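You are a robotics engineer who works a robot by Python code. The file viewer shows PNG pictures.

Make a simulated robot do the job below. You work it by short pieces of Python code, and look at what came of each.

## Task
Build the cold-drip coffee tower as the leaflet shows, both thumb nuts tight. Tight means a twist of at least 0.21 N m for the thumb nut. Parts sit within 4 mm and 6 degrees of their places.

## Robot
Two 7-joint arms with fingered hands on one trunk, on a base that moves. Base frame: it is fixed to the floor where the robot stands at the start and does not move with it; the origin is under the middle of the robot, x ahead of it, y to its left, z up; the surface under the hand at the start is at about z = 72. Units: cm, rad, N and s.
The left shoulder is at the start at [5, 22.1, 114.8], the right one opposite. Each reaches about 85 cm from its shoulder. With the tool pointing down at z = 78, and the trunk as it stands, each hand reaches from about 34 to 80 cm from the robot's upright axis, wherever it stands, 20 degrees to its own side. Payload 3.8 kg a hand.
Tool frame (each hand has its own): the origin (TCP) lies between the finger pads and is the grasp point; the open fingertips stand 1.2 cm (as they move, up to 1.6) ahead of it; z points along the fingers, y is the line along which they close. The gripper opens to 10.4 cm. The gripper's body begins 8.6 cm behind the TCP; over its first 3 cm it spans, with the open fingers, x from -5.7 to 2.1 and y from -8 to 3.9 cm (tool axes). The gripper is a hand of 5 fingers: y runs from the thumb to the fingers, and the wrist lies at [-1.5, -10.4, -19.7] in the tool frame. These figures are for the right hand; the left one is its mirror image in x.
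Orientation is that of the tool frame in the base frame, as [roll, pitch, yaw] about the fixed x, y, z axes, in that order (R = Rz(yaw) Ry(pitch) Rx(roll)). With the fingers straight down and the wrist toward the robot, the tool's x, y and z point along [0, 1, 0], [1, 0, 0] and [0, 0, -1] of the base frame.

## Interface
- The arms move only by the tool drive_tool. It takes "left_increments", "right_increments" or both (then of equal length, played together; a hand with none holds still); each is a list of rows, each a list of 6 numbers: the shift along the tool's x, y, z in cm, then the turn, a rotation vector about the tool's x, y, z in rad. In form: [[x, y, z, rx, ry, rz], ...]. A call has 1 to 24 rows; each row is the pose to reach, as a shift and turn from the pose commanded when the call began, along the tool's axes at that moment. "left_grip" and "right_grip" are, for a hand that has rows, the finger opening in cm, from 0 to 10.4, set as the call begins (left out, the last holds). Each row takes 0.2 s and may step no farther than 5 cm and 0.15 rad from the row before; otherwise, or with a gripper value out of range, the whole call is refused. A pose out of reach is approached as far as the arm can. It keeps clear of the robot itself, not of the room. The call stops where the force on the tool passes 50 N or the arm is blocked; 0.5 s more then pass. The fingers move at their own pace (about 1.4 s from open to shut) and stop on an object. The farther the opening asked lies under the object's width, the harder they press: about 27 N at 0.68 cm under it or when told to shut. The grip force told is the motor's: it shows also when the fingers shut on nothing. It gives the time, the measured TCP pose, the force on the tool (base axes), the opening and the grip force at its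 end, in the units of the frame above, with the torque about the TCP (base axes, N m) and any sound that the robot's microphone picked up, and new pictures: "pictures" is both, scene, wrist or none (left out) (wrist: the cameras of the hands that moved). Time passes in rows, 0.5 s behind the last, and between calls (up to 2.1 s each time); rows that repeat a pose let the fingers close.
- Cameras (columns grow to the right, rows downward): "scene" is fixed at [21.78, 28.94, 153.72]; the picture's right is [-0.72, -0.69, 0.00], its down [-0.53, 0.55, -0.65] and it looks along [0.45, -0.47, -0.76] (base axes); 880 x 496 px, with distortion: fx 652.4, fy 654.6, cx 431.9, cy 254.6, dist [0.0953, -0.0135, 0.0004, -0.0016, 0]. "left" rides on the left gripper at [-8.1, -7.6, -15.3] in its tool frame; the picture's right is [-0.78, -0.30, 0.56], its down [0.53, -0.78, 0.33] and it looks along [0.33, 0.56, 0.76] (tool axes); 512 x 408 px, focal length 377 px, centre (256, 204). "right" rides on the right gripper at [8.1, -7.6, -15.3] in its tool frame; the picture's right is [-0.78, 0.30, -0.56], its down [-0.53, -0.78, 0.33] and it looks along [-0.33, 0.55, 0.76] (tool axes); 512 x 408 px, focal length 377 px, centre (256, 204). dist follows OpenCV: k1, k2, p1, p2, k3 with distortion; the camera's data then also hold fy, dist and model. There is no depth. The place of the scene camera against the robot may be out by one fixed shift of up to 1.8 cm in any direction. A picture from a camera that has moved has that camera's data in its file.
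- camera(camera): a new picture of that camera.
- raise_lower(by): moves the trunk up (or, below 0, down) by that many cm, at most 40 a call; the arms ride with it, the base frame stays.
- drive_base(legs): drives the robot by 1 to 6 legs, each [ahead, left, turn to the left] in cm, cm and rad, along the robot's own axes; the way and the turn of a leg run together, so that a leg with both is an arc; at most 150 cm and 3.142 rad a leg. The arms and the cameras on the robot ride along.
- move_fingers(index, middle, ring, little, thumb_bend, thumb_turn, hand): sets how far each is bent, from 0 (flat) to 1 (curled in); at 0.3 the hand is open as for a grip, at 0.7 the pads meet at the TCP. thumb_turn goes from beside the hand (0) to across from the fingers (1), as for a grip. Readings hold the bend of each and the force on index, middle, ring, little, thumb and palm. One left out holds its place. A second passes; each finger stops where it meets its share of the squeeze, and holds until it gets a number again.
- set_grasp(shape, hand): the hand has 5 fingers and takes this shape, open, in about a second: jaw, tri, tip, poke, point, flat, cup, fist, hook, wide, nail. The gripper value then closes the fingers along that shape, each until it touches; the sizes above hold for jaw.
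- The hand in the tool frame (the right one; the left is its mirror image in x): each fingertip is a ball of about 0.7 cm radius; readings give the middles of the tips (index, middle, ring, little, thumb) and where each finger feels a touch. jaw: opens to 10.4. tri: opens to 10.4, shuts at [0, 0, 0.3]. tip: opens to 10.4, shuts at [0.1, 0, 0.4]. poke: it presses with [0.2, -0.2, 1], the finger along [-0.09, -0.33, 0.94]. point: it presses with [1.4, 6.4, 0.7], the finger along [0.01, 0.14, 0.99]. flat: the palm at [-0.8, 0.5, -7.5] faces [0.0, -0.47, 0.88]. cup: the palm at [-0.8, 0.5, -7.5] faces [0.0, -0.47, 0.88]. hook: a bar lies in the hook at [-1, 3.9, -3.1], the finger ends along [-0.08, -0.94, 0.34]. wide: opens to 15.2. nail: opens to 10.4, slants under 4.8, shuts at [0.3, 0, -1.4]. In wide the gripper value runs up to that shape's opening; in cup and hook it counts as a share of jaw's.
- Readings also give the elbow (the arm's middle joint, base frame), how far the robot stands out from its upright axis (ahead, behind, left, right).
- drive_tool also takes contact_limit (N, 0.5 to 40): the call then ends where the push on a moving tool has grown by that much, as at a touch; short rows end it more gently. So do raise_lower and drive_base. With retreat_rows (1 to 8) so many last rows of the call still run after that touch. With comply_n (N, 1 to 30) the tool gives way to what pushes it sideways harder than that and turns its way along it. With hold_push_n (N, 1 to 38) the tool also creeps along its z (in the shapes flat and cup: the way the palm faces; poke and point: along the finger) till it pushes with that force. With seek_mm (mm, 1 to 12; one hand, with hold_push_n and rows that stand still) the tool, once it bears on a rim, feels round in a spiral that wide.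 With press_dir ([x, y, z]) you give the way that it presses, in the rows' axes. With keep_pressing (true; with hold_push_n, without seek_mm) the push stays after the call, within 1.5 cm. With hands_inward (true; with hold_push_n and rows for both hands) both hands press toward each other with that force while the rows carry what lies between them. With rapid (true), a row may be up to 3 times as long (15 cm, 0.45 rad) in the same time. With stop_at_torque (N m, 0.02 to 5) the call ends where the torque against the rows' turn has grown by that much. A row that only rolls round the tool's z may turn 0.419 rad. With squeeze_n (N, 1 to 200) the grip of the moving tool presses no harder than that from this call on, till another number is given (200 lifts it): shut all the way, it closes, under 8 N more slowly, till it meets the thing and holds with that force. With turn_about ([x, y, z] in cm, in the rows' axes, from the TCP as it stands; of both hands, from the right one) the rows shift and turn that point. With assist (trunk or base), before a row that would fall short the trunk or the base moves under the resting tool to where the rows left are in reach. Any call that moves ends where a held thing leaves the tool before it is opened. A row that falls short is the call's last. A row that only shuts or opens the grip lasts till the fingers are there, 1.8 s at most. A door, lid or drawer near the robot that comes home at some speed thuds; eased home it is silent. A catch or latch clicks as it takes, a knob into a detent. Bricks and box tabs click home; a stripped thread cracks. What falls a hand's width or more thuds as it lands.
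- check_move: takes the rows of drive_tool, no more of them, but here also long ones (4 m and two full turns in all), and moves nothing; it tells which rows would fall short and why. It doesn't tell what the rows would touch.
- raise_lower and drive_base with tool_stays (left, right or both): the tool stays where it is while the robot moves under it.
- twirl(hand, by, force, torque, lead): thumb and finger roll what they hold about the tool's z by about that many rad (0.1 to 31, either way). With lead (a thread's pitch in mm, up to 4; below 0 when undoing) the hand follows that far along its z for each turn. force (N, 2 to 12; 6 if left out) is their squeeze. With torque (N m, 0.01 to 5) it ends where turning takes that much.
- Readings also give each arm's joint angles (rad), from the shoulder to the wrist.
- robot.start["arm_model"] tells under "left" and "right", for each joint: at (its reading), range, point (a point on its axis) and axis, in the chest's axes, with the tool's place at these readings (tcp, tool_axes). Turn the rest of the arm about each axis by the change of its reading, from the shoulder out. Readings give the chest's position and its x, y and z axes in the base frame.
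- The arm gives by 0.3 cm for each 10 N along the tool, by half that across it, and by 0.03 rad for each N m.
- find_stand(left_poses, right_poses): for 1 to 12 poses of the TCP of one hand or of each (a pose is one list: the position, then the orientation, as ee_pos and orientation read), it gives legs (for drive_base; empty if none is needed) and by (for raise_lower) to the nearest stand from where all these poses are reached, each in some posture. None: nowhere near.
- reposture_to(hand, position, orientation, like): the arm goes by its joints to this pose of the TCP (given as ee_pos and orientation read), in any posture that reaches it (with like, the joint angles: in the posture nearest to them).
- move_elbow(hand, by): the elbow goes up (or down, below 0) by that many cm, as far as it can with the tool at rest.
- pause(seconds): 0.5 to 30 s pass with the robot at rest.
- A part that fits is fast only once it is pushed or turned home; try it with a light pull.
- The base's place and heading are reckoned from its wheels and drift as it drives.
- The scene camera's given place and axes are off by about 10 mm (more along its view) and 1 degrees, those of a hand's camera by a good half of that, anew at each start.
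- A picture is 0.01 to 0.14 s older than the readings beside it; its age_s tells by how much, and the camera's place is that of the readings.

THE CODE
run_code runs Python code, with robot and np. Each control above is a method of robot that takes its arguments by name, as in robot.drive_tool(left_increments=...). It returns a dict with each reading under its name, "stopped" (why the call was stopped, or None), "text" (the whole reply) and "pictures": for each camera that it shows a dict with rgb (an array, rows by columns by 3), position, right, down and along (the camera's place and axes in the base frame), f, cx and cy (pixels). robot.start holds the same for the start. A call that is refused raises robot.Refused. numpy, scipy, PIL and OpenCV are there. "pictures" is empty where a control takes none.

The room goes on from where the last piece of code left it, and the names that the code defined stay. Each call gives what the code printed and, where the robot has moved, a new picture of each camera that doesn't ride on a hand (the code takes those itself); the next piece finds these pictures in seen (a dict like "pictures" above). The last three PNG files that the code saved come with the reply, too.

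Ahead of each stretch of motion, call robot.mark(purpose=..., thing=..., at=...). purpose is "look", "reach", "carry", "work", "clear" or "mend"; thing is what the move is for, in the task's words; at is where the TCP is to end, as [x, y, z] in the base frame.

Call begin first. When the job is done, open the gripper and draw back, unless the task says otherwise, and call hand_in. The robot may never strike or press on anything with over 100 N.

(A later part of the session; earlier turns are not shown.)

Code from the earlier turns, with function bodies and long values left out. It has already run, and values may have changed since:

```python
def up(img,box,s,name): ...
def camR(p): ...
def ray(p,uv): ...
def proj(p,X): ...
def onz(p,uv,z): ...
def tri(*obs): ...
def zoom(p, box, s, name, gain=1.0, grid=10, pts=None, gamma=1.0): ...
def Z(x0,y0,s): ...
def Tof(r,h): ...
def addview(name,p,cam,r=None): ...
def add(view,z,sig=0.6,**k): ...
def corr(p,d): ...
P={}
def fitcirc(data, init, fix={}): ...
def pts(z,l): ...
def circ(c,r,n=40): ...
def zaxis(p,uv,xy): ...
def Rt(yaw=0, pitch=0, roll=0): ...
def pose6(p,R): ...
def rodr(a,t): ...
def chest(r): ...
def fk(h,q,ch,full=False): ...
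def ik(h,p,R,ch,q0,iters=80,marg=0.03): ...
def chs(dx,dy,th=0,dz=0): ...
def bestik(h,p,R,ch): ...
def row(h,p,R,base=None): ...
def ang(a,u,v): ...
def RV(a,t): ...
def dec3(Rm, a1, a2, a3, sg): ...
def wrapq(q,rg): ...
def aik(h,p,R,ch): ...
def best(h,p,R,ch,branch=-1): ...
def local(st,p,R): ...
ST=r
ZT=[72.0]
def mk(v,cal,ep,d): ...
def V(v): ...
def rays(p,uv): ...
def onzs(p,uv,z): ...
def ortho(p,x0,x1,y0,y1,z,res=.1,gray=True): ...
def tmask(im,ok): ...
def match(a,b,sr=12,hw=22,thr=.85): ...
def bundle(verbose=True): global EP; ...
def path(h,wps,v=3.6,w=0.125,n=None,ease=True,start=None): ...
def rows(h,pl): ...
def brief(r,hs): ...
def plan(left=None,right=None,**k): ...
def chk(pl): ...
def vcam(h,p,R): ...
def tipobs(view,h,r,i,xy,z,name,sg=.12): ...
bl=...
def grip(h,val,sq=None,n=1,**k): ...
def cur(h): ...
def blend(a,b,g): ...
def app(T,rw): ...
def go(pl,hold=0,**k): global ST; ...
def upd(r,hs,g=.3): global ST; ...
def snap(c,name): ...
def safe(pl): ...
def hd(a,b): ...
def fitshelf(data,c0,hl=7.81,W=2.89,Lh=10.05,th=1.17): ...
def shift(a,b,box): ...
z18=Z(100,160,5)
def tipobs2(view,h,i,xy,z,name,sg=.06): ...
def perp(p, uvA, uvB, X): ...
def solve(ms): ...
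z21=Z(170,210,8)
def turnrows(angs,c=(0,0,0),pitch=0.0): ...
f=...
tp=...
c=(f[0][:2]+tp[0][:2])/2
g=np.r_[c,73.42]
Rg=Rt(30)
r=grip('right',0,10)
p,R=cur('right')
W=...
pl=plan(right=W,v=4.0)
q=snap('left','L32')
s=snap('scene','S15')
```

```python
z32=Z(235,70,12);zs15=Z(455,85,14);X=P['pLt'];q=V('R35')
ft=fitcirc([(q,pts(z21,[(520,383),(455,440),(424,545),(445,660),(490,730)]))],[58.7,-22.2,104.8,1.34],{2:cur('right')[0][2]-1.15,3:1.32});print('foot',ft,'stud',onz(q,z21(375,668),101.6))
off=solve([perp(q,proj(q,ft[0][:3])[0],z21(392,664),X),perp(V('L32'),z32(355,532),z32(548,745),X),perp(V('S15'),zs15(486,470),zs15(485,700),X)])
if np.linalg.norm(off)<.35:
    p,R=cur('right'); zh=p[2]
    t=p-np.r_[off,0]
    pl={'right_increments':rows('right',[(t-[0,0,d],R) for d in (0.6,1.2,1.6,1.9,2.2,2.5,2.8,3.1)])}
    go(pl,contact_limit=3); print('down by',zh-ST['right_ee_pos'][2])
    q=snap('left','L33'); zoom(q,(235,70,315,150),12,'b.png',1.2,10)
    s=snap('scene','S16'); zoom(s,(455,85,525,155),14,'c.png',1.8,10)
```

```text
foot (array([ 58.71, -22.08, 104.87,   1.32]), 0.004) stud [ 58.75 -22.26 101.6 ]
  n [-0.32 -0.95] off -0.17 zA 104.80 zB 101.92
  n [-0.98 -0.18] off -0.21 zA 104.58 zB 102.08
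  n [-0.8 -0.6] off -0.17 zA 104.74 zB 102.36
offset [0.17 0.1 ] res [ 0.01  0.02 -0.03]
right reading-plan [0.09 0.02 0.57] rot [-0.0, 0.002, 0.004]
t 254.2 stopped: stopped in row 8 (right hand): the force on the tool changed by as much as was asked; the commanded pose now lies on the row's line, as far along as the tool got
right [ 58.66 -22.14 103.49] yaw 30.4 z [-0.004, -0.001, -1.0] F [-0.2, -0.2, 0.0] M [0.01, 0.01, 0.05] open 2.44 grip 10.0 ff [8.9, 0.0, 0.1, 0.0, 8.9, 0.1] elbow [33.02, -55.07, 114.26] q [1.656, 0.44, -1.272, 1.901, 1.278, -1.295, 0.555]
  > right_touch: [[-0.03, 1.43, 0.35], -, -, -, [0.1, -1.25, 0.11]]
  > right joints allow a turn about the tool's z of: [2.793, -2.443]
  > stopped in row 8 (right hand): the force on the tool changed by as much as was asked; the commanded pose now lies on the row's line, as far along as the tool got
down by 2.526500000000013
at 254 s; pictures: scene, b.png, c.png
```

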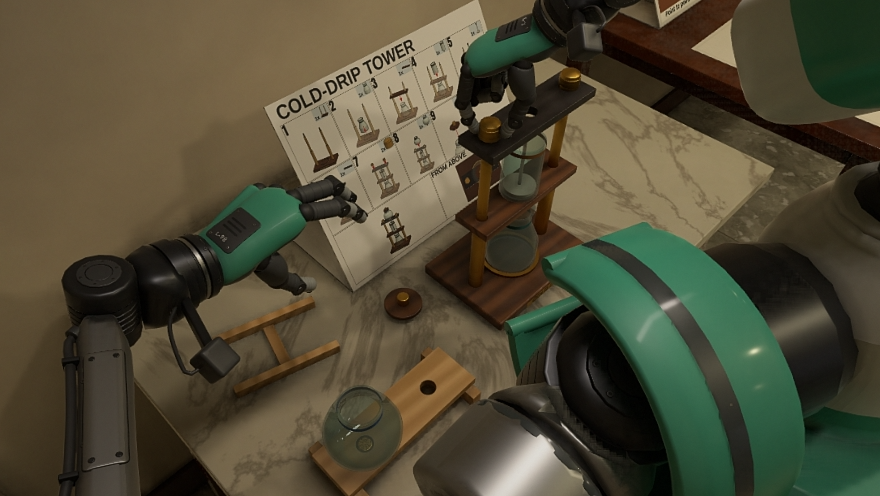

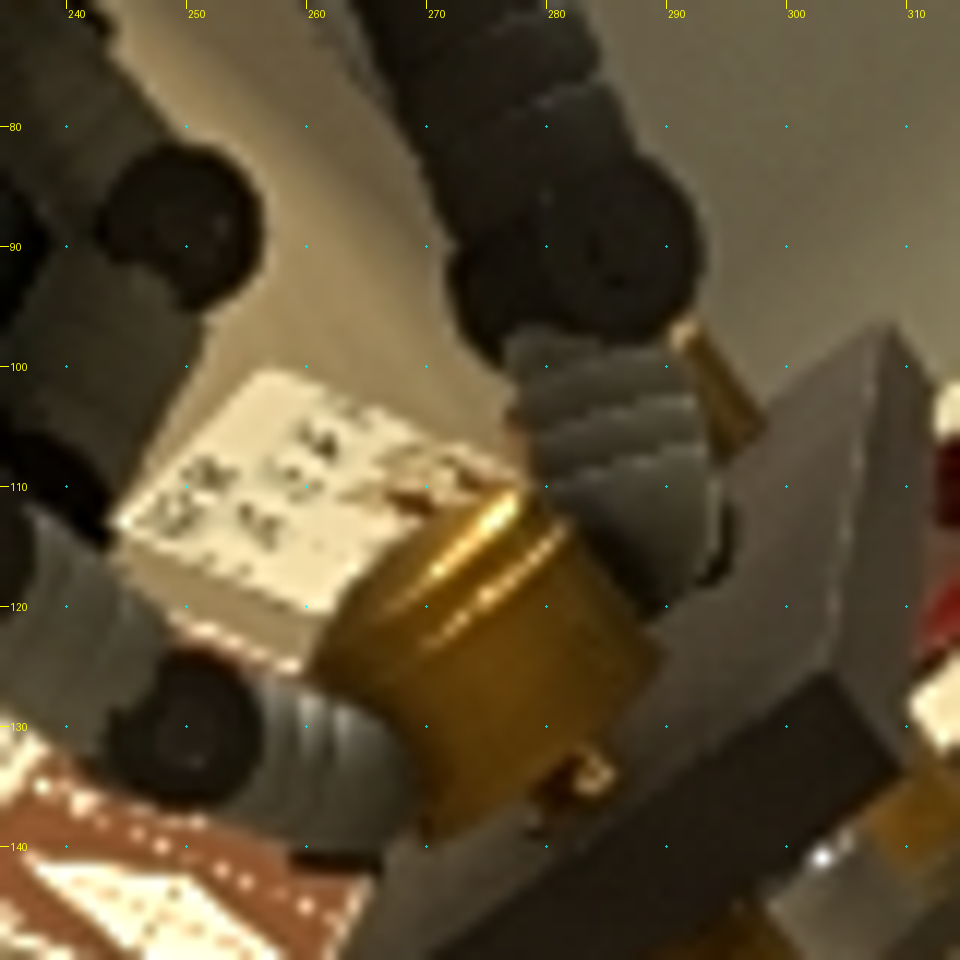

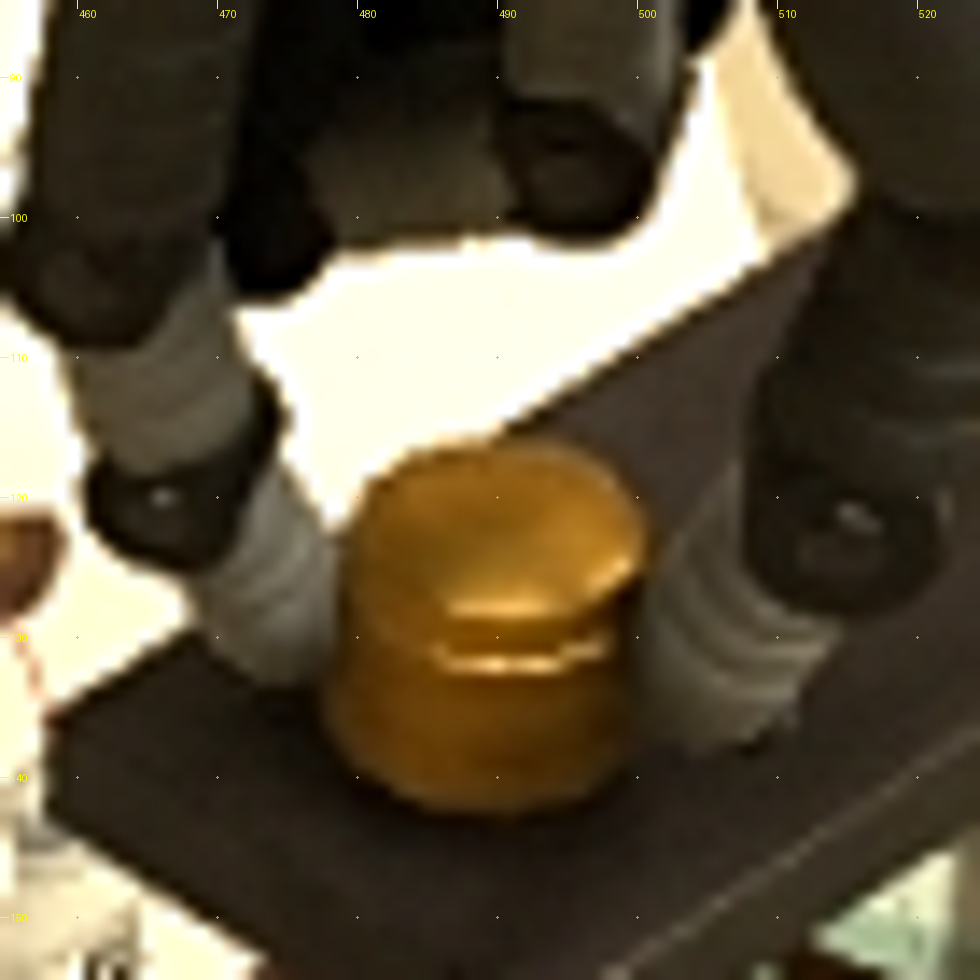

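```python
robot.mark(purpose='work',thing='second thumb nut',at=[58.66,-22.14,103.1])
r=robot.twirl(hand='right',by=18.5,force=6,lead=1.3); upd(r,['right'],1.0); print(r['right_fingertips'])
q=snap('right','R36'); zoom(q,(170,210,310,340),8,'a.png',1.5,10,pts=proj(q,circ(np.r_[cur('right')[0][:2],103.65],1.19,24)))
q=snap('left','L34'); zoom(q,(235,70,315,150),12,'b.png',1.2,10)
s=snap('scene','S17'); zoom(s,(455,85,525,155),14,'c.png',1.8,10)
print(shift('S7','S17',(425,255,500,330)))
```

```text
t 307.6 stopped: None
right [ 58.59 -21.99 103.14] yaw 30.3 z [-0.004, -0.001, -1.0] F [0.2, 0.5, -0.3] M [0.03, 0.01, 0.04] open 3.27 grip 0.1 ff [0.0, 0.0, 0.0, 0.0, 0.0, 0.0] elbow [32.88, -55.33, 114.07] q [1.649, 0.442, -1.278, 1.904, 1.271, -1.292, 0.559]
  > fingers rolled: 18.466
  > strokes: 27
[[0.7, 2.22, 0.35], [-0.78, -0.29, -5.12], [-2.51, -0.49, -5.87], [-3.69, -0.55, -6.52], [-0.81, -2.12, 0.34]]
(array([0.07, 0.2 ], dtype=float32), 0.983)
at 308 s; pictures: scene, a.png, b.png, c.png
```

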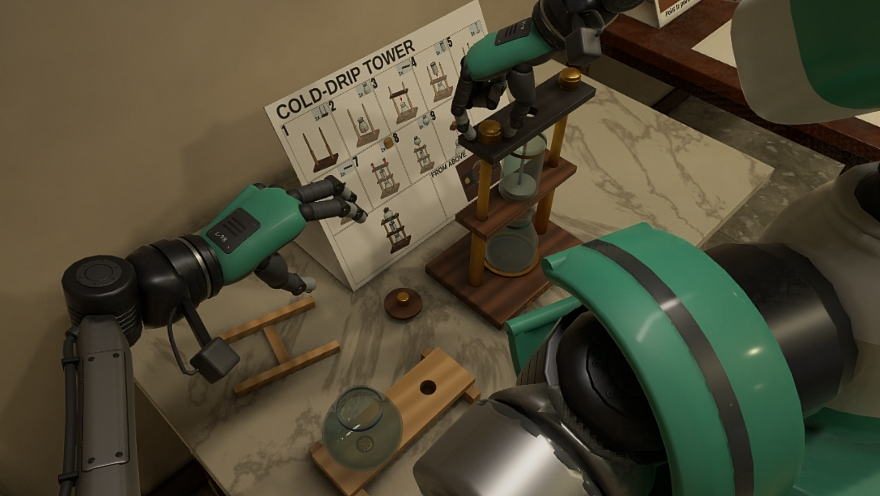

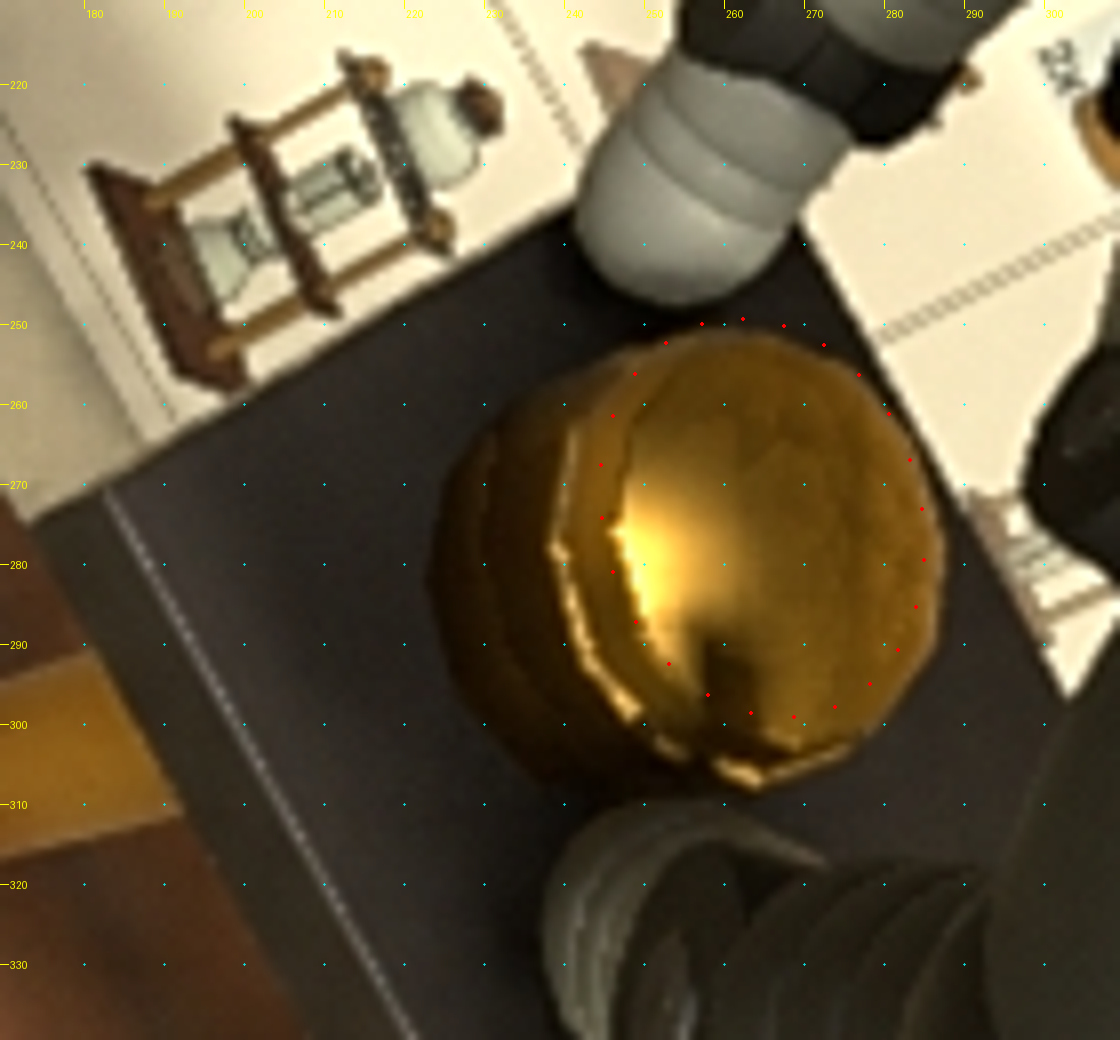

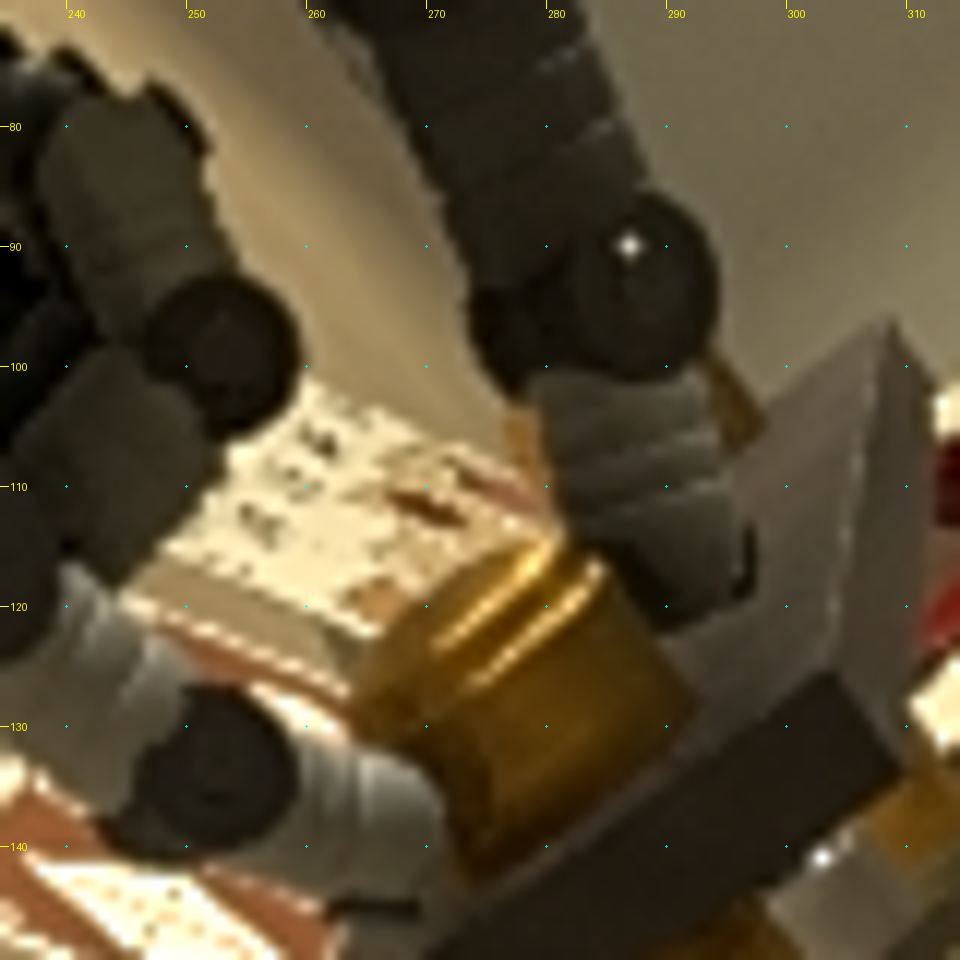

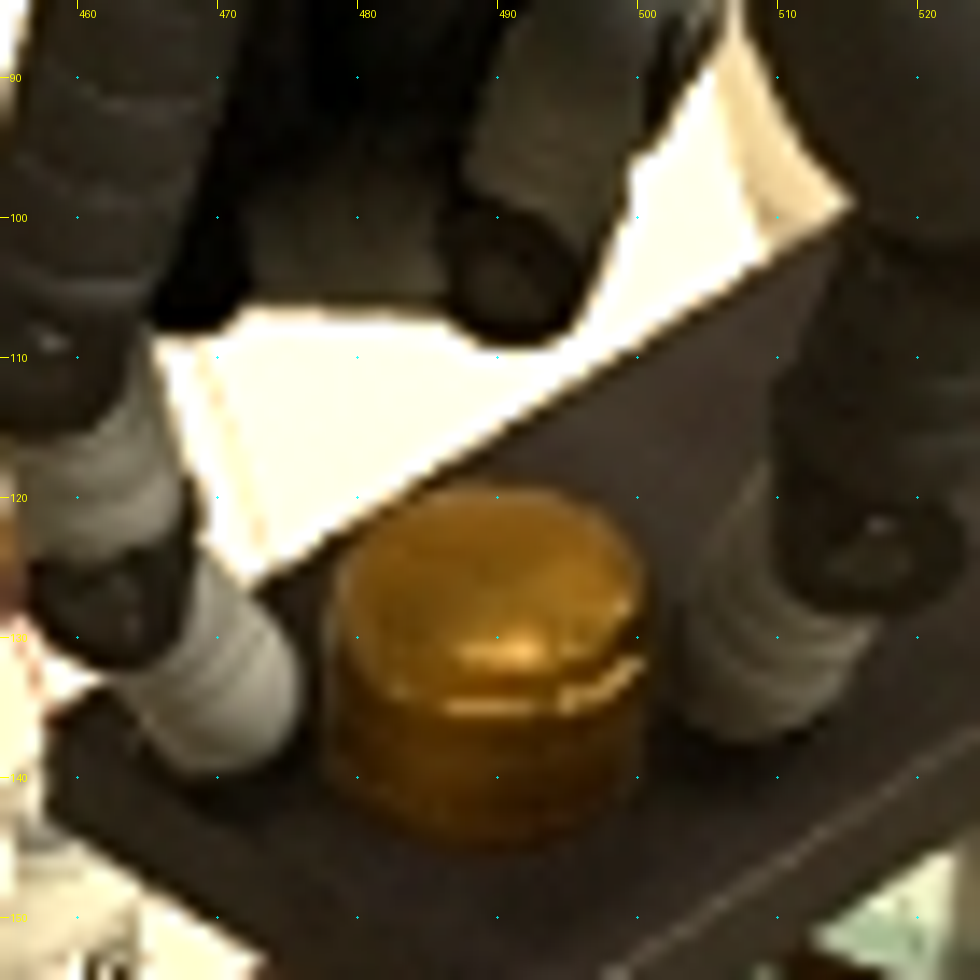

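```python
r=go({'right_increments':[[-0.17,-0.04,0.03,0,0,0]]},right_grip=3.7);print(r['right_fingertips'])
r=grip('right',0,25)
q=snap('right','R37'); zoom(q,(170,190,330,350),7,'a.png',1.5,10)
```

```text
right reading-plan [-0.01  0.1  -0.06] rot [0.0, -0.0, 0.0]
t 308.3 stopped: None
right [ 58.63 -22.06 103.05] yaw 30.3 z [-0.004, -0.001, -1.0] F [0.1, -0.2, 1.1] M [0.03, 0.0, 0.01] open 3.57 grip 0.0 ff [0.0, 0.0, 0.1, 0.0, 0.0, 0.1] elbow [32.99, -55.31, 113.93] q [1.648, 0.445, -1.278, 1.904, 1.271, -1.29, 0.555]
  > right joints allow a turn about the tool's z of: [2.793, -2.443]
[[-0.02, 2.54, 0.41], [-0.82, -0.45, -4.7], [-2.48, -0.73, -5.57], [-3.68, -0.85, -6.23], [0.05, -2.59, 0.3]]
right reading-plan [-0.08  0.03 -0.13] rot [0.0, -0.0, 0.0]
t 309.6 stopped: None
right [ 58.56 -22.1  102.96] yaw 30.3 z [-0.004, -0.001, -1.0] F [0.6, 1.6, -0.2] M [0.0, -0.05, 0.0] open 2.11 grip 24.2 ff [23.5, 0.0, 0.0, 0.1, 21.2, 0.1] elbow [32.99, -55.31, 113.93] q [1.648, 0.443, -1.278, 1.904, 1.269, -1.29, 0.557]
  > left_mean force: [0.17, 0.11, 0.07]
  > right_mean force: [0.67, 0.49, 0.1]
  > right_touch: [[-0.11, 1.3, 0.38], -, -, -, [-0.2, -1.37, 0.23]]
  > right joints allow a turn about the tool's z of: [2.793, -2.443]
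[[0.04, 1.74, 0.37], [-0.78, -0.26, -5.0], [-2.46, -0.64, -5.8], [-3.51, -0.76, -6.44], [0.12, -1.76, 0.27]]
at 310 s; pictures: scene, a.png
```

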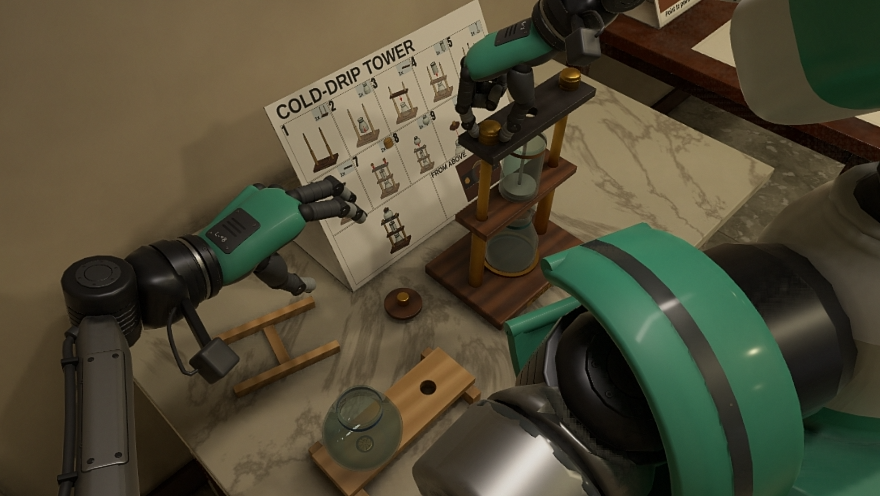

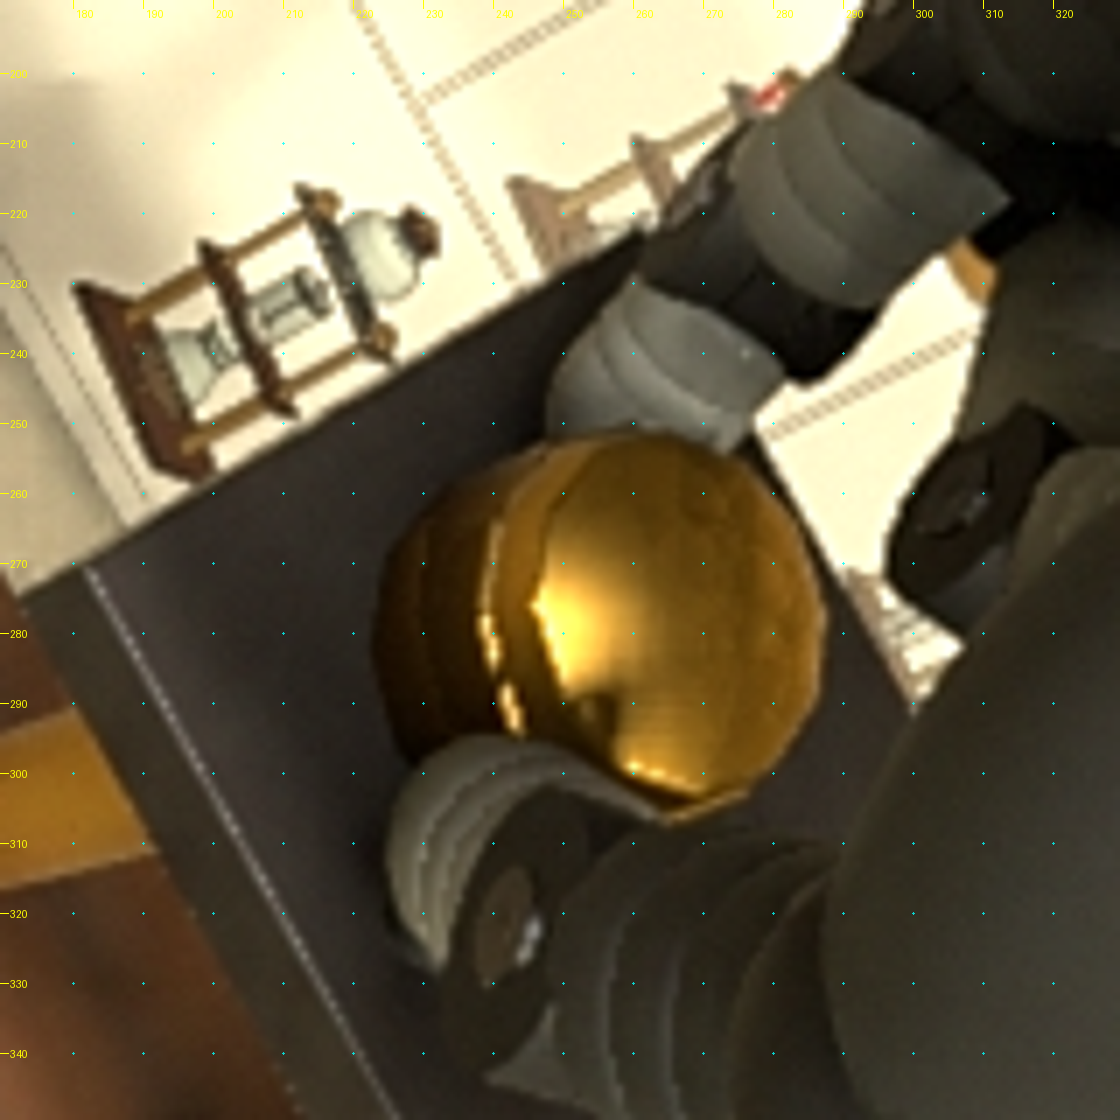

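```python
pl={'right_increments':turnrows(np.arange(1,25)*0.042,(-0.22,0,0))}
if safe(pl):
    r=go(pl,stop_at_torque=0.28);print(r['right_fingertips'])
    q=snap('right','R38'); zoom(q,(170,190,330,350),7,'a.png',1.5,10)
    s=snap('scene','S18');print(shift('S7','S18',(425,255,500,330)))
```

```text
24 rows every row is in reach
right reading-plan [ 0.17  0.16 -0.07] rot [-0.003, -0.008, 0.008]
t 315.5 stopped: None
right [ 59.   -21.95 102.98] yaw -27.0 z [0.004, -0.004, -1.0] F [3.4, 6.3, -0.5] M [0.04, 0.0, 0.19] open 1.78 grip 25.2 ff [26.0, 0.0, 0.0, 0.1, 22.0, 0.0] elbow [36.87, -48.77, 119.09] q [1.827, 0.195, -1.454, 1.84, 1.068, -1.766, 1.656]
  > right_touch: [[-0.13, 1.3, 0.39], -, -, -, [-0.01, -1.34, 0.31]]
  > right joints allow a turn about the tool's z of: [1.745, -3.316]
[[0.18, 1.61, 0.44], [-0.83, -0.18, -5.89], [-2.53, -0.43, -6.59], [-3.67, -0.5, -7.02], [0.03, -1.8, 0.33]]
(array([-0.22,  0.24], dtype=float32), 0.967)
at 316 s; pictures: scene, a.png
```

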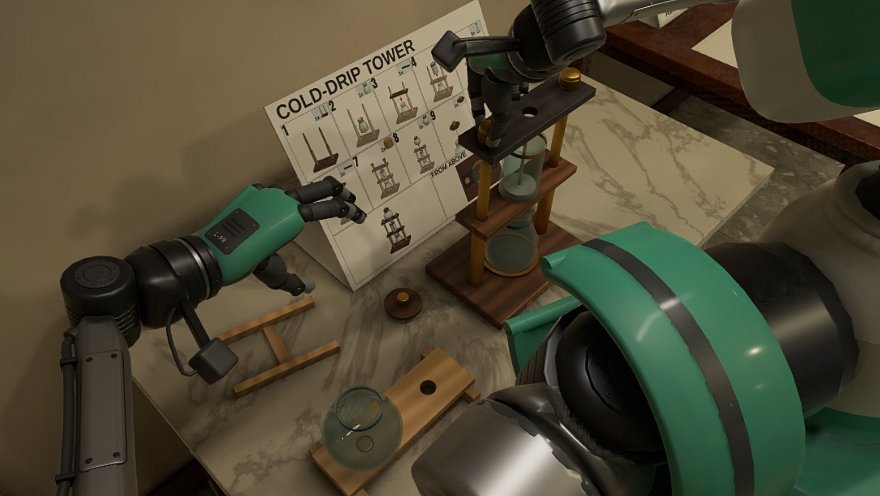

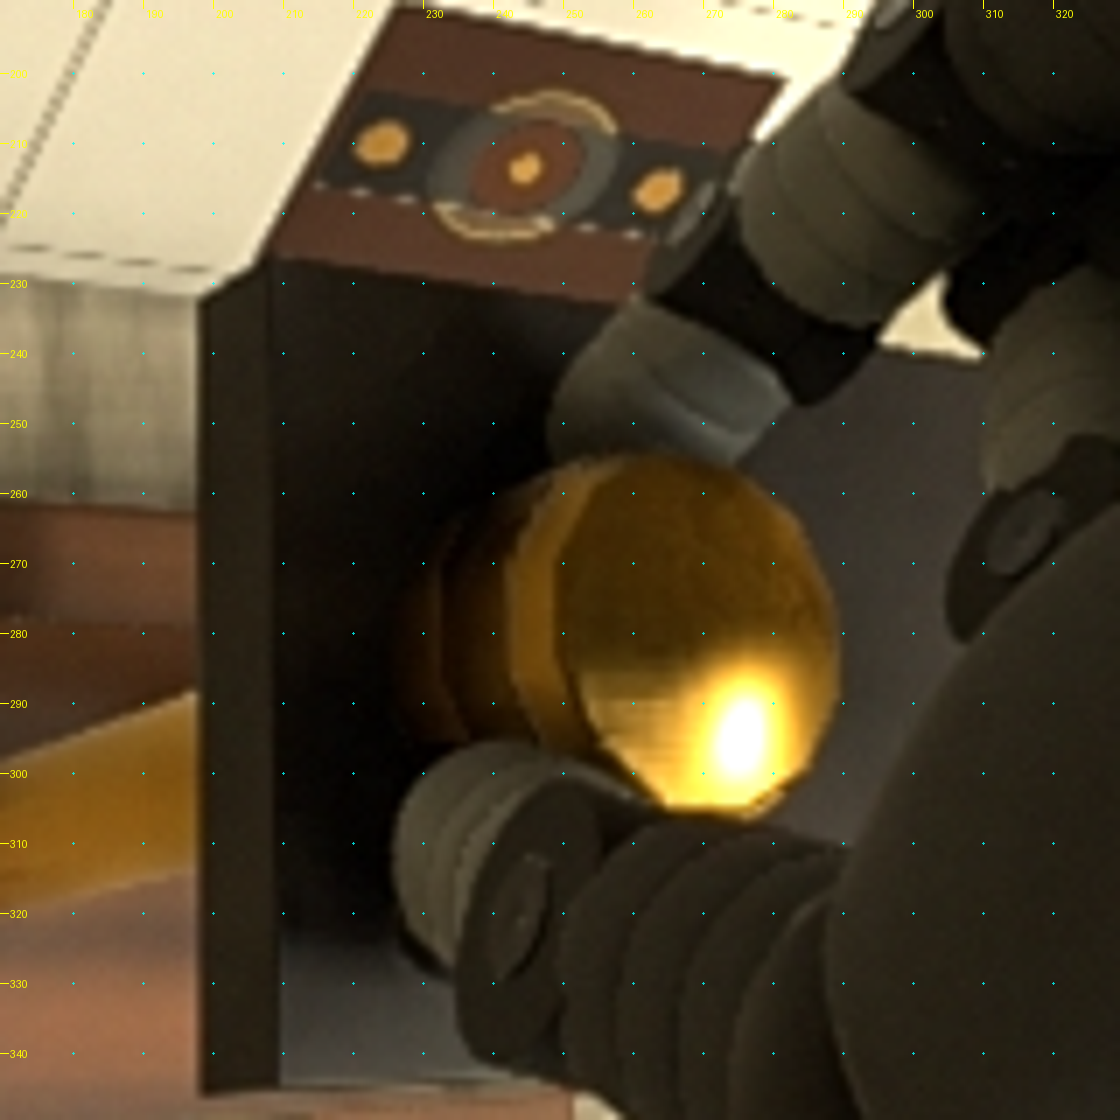

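```python
p,R=cur('right')
c=np.array([58.72,-22.2,103.15])
pl0=[(p,R),(p*.5+c*.5+[0,0,.1],R)]
pl={'right_increments':rows('right',pl0+path('right',[(c,Rt(35))],w=.14,start=pl0[-1]))}
go(pl,right_grip=5.0)
upd(robot.set_grasp(shape='tri',hand='right'),['right']);print(ST['right_fingertips'])
upd(robot.pause(seconds=0.5),['right']);print(ST['right_fingertips'])
q=snap('right','R39'); zoom(q,(170,210,310,340),8,'a.png',1.5,10,pts=proj(q,circ(np.r_[cur('right')[0][:2],103.65],1.19,24)))
s=snap('scene','S19');print(shift('S7','S19',(425,255,500,330)),shift('S14','S19',(550,60,600,110)))
```

```text
right reading-plan [-0.02 -0.11  0.14] rot [-0.003, -0.001, -0.001]
t 320.6 stopped: None
right [ 58.7  -22.31 103.29] yaw 35.0 z [0.001, -0.003, -1.0] F [0.1, -0.6, -0.3] M [-0.03, 0.0, -0.02] open 5.03 grip 0.0 ff [0.0, 0.0, 0.0, 0.1, 0.0, 0.0] elbow [32.43, -55.71, 115.89] q [1.724, 0.471, -1.354, 1.883, 1.372, -1.194, 0.461]
  > right joints allow a turn about the tool's z of: [2.967, -2.269]
t 321.5 stopped: None
right [ 58.7  -22.22 103.24] yaw 34.8 z [0.001, -0.003, -1.0] F [0.3, -0.1, 0.0] M [-0.01, -0.02, 0.02] open 9.68 grip 0.1 ff [0.0, 0.0, 0.0, 0.0, 0.0, 0.1] elbow [32.54, -55.82, 115.85] q [1.724, 0.473, -1.356, 1.887, 1.37, -1.194, 0.464]
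[[0.89, 5.79, 0.35], [-0.93, 5.51, 0.35], [-2.54, -0.65, -5.55], [-3.69, -0.74, -6.1], [-0.02, -5.85, 0.21]]
t 322.1 stopped: None
right [ 58.7  -22.22 103.26] yaw 34.8 z [0.002, -0.002, -1.0] F [0.5, -0.2, -0.2] M [0.02, -0.01, -0.01] open 9.81 grip 0.0 ff [0.0, 0.1, 0.1, 0.1, 0.0, 0.0] elbow [32.54, -55.82, 115.85] q [1.724, 0.473, -1.356, 1.885, 1.372, -1.194, 0.464]
  > left_mean force: [0.19, -0.32, 0.1]
  > right_mean force: [0.06, -0.28, 0.19]
[[0.93, 5.71, 0.33], [-0.96, 5.97, 0.44], [-2.54, -0.65, -5.55], [-3.69, -0.74, -6.1], [-0.02, -5.85, 0.21]]
(array([0.04, 0.17], dtype=float32), 0.985) (array([ 0.02, -0.04], dtype=float32), 0.998)
at 322 s; pictures: scene, a.png
```

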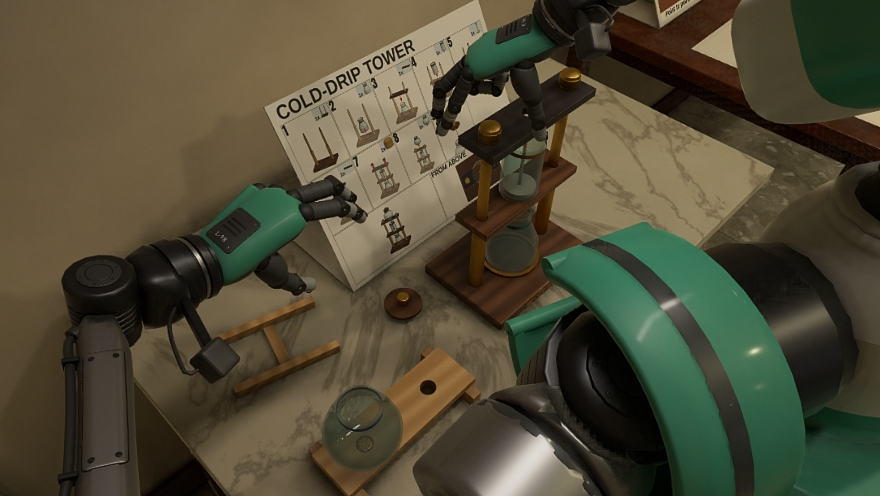

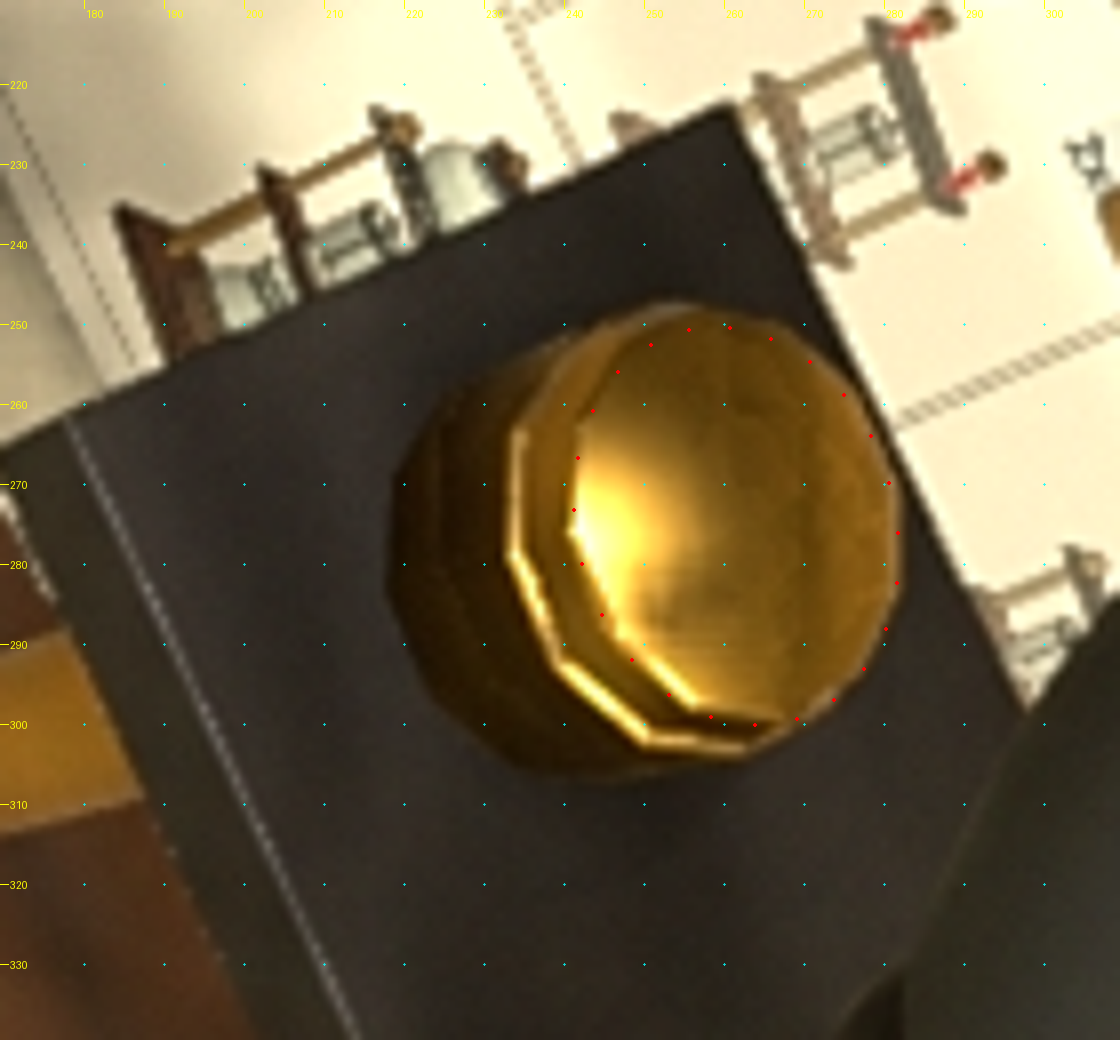

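```python
r=grip('right',4.5); ft_=np.array(r['right_fingertips'])
if abs(ft_[0,1]-ft_[1,1])<.4:
    r=go({'right_increments':[[0,0.05,0.12,0,0,0]]*2},right_grip=0,squeeze_n=24)
    if r['right_gripper_force']<20: r=grip('right',0,24)
    print(r['right_fingertips'])
    ff=r['right_finger forces']
    if min(ff[0],ff[1],ff[4])>3:
        r=go({'right_increments':turnrows(np.arange(1,25)*0.042,(0,0,0))},stop_at_torque=0.28);print(r['right_fingertips'])
q=snap('right','R40'); zoom(q,(170,190,330,350),7,'a.png',1.5,10)
s=snap('scene','S20');print(shift('S7','S20',(425,255,500,330)))
```

```text
right reading-plan [-0.01 -0.    0.05] rot [-0.0, -0.001, -0.001]
t 323.8 stopped: None
right [ 58.7  -22.23 103.27] yaw 34.8 z [0.002, -0.002, -1.0] F [0.1, 0.2, -0.3] M [-0.02, 0.02, -0.02] open 4.25 grip 0.0 ff [0.0, 0.0, 0.0, 0.1, 0.0, 0.1] elbow [32.54, -55.82, 115.85] q [1.724, 0.473, -1.356, 1.885, 1.372, -1.194, 0.464]
  > left_mean force: [0.1, -0.04, -0.02]
  > right_mean force: [-0.03, 0.02, -0.22]
  > right joints allow a turn about the tool's z of: [2.967, -2.269]
[[0.9, 2.92, 0.43], [-0.91, 2.92, 0.39], [-2.54, -0.65, -5.55], [-3.56, -0.84, -6.21], [-0.04, -2.83, 0.33]]
right reading-plan [-0.04 -0.16 -0.17] rot [-0.0, -0.001, -0.001]
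t 324.7 stopped: None
right [ 58.71 -22.36 102.95] yaw 34.8 z [0.002, -0.002, -1.0] F [-1.5, -1.2, 0.6] M [-0.01, 0.01, 0.01] open 2.5 grip 0.0 ff [0.1, 0.1, 0.0, 0.1, 0.8, 0.0] elbow [32.54, -55.82, 115.85] q [1.721, 0.473, -1.358, 1.887, 1.368, -1.192, 0.464]
  > right_touch: [-, -, -, -, [-0.09, -1.37, 0.35]]
  > right joints allow a turn about the tool's z of: [2.967, -2.269]
right reading-plan [-0.02 -0.05 -0.06] rot [-0.0, -0.001, -0.001]
t 325.4 stopped: None
right [ 58.72 -22.3  103.01] yaw 34.8 z [0.002, -0.002, -1.0] F [-1.8, -1.3, 0.1] M [0.03, -0.01, -0.06] open 2.09 grip 17.1 ff [6.1, 7.7, 0.0, 0.0, 15.3, 0.0] elbow [32.54, -55.82, 115.85] q [1.721, 0.473, -1.358, 1.885, 1.367, -1.192, 0.466]
  > left_mean force: [0.08, 0.16, 0.05]
  > right_mean force: [-0.22, -0.02, 0.28]
  > right_touch: [[0.75, 1.31, 0.36], [-0.53, 1.26, 0.4], -, -, [-0.03, -1.29, 0.31]]
  > right joints allow a turn about the tool's z of: [2.967, -2.269]
[[0.89, 1.83, 0.37], [-0.81, 1.67, 0.31], [-2.46, -0.64, -5.79], [-3.57, -0.84, -6.42], [0.12, -1.8, 0.34]]
[[0.89, 1.83, 0.37], [-0.81, 1.67, 0.31], [-2.46, -0.64, -5.79], [-3.57, -0.84, -6.42], [0.12, -1.8, 0.34]]
right reading-plan [-0.08 -0.29 -0.03] rot [-0.001, 0.002, 0.437]
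t 330.9 stopped: stopped in row 15 (right hand): the torque grew by the amount asked; the commanded pose is now the measured one
right [ 58.65 -22.55 103.02] yaw 2.1 z [0.0, -0.002, -1.0] F [0.2, -1.5, 0.8] M [-0.03, -0.04, 0.26] open 1.75 grip 24.0 ff [16.4, 12.7, 0.0, 0.0, 23.9, 0.0] elbow [34.07, -53.41, 117.95] q [1.789, 0.379, -1.428, 1.948, 1.112, -1.447, 1.171]
  > right_touch: [[0.82, 1.25, 0.3], [-0.71, 1.19, 0.38], -, -, [0.11, -1.2, 0.32]]
  > right joints allow a turn about the tool's z of: [2.443, -2.967]
  > stopped in row 15 (right hand): the torque grew by the amount asked; the commanded pose is now the measured one
[[1.02, 1.71, 0.3], [-0.87, 1.65, 0.4], [-2.47, -0.43, -6.62], [-3.74, -0.49, -7.11], [0.06, -1.69, 0.27]]
(array([-0.11,  0.17], dtype=float32), 0.971)
at 331 s; pictures: scene, a.png
```

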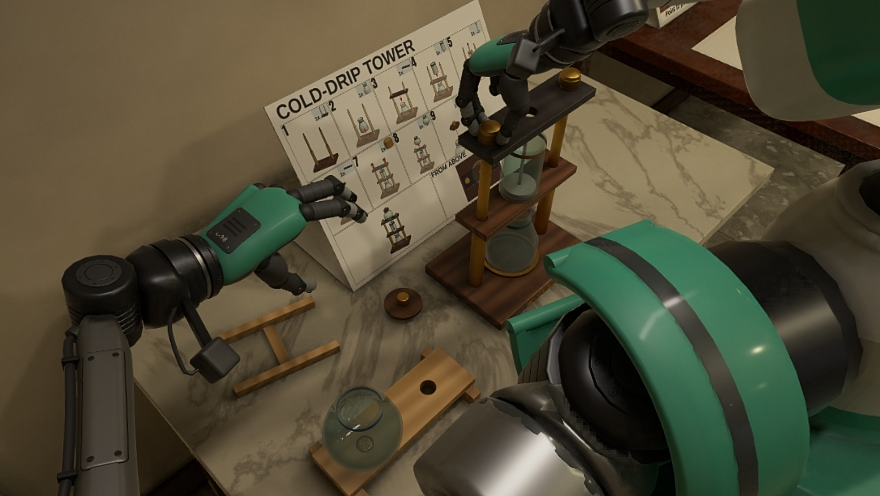

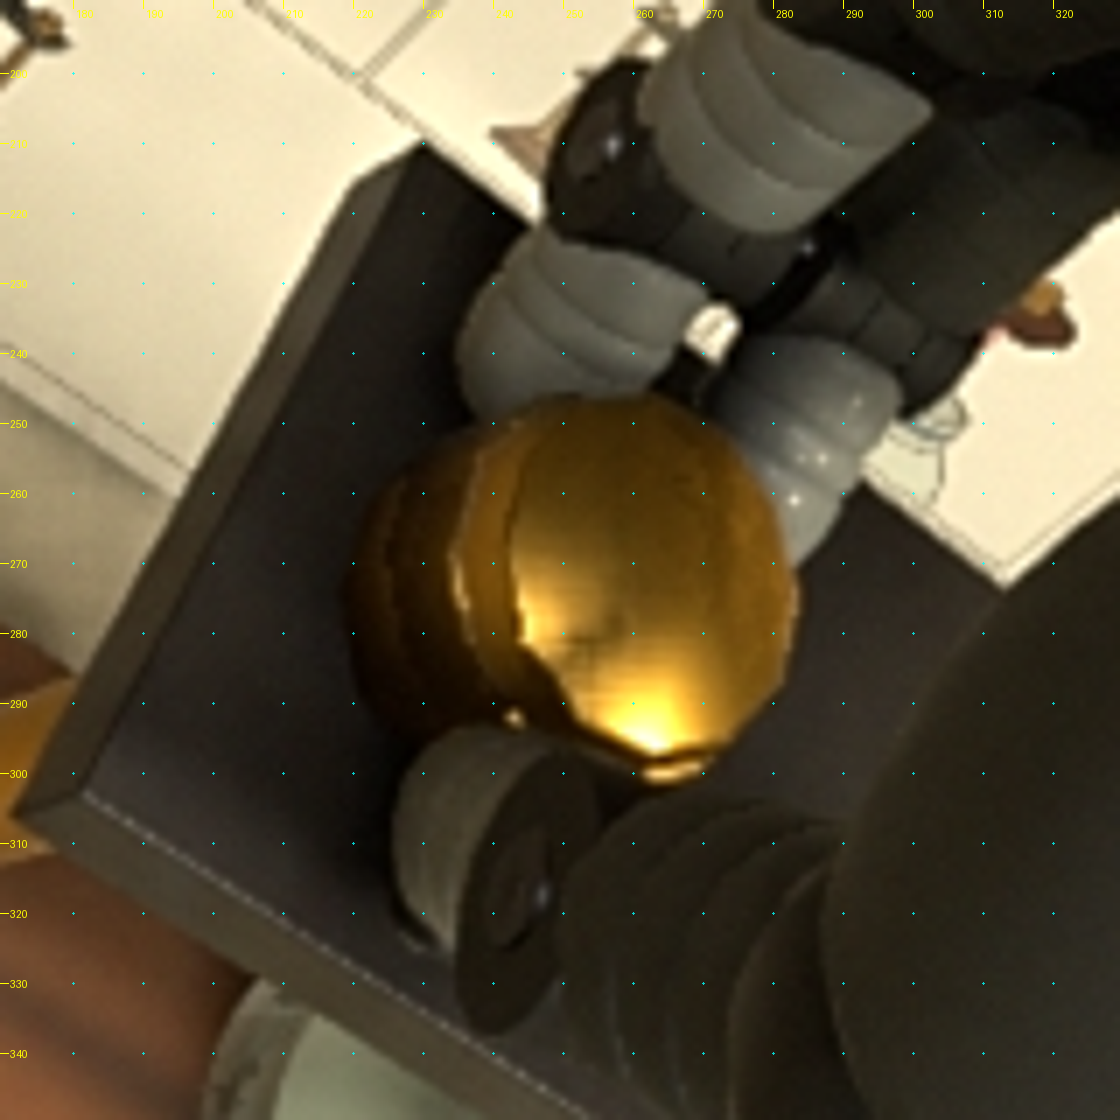

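```python
ms=[ST['right_moment'][2]]
for i in range(2):
    r=robot.pause(seconds=0.5); ST=r; ms.append(r['right_moment'][2])
print(ms,np.mean(ms),r['right_mean force'])
if np.mean(ms)>=0.245:
    p,R=cur('right')
    robot.mark(purpose='reach',thing='water bulb',at=[51.24,7.39,84.0])
    WR=[(p+[0,0,3],R),((56,-30,109.5),Rt(18,6)),((53,-45,109.5),Rt(48,24)),((53,-55,108),Rt(65,36))]
    WL=[((55,5,97),Rt(-101,16)),((51.3,7.4,91),Rt(-110))]
    a=[[0]*6]*2+rows('right',path('right',WR,n=15)); b=[[0]*6]*5+rows('left',path('left',WL,n=12))
    pl={'left_increments':b,'right_increments':a}
    if safe(pl):
        go(pl,right_grip=5.0); print(ST['left_fingertips'])
        q=snap('left','L35'); zoom(q,(220,190,460,400),5,'a.png',1.4,10,pts=proj(q,circ(bl[0][:3],bl[0][3])))
        q=snap('right','R41'); zoom(q,(60,60,280,280),5,'b.png',1.6,20)
        s=snap('scene','S21'); zoom(s,(450,50,610,175),7,'c.png',1.8,10)
```

```text
[0.26, 0.26, 0.24] 0.25333333333333335 [-0.67, -0.29, 0.9]
17 rows every row is in reach
left reading-plan [-0.05 -0.07 -0.04] rot [-0.001, 0.002, 0.0]
right reading-plan [-0.36  0.32 -0.08] rot [0.003, -0.0, -0.003]
t 337.1 stopped: None
left [51.25  7.33 90.96] yaw -110.0 z [-0.002, -0.001, -1.0] F [0.1, -0.3, -0.1] M [0.01, 0.03, 0.0] open 7.57 grip 0.2 ff [0.1, 0.0, 0.1, 0.0, 0.0, 0.0] elbow [29.03, 34.77, 113.97] q [1.754, 1.979, -1.745, 2.274, 2.103, -1.306, -1.363]
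right [ 52.64 -54.68 107.92] yaw 64.8 z [0.251, 0.535, -0.807] F [0.5, -0.2, -0.5] M [-0.03, 0.01, -0.02] open 5.01 grip 0.0 ff [0.0, 0.0, 0.0, 0.0, 0.1, 0.0] elbow [14.53, -64.36, 110.38] q [1.278, 1.134, -0.899, 1.403, 2.567, -1.41, -1.267]
  > left joints allow a turn about the tool's z of: [2.443, -0.698]
  > right joints allow a turn about the tool's z of: [4.363, -0.873]
[[-0.85, 4.39, 0.44], [0.73, 4.36, 0.44], [2.45, -0.68, -5.64], [3.63, -0.83, -6.21], [0.02, -4.59, 0.3]]
at 337 s; pictures: scene, a.png, b.png, c.png
```

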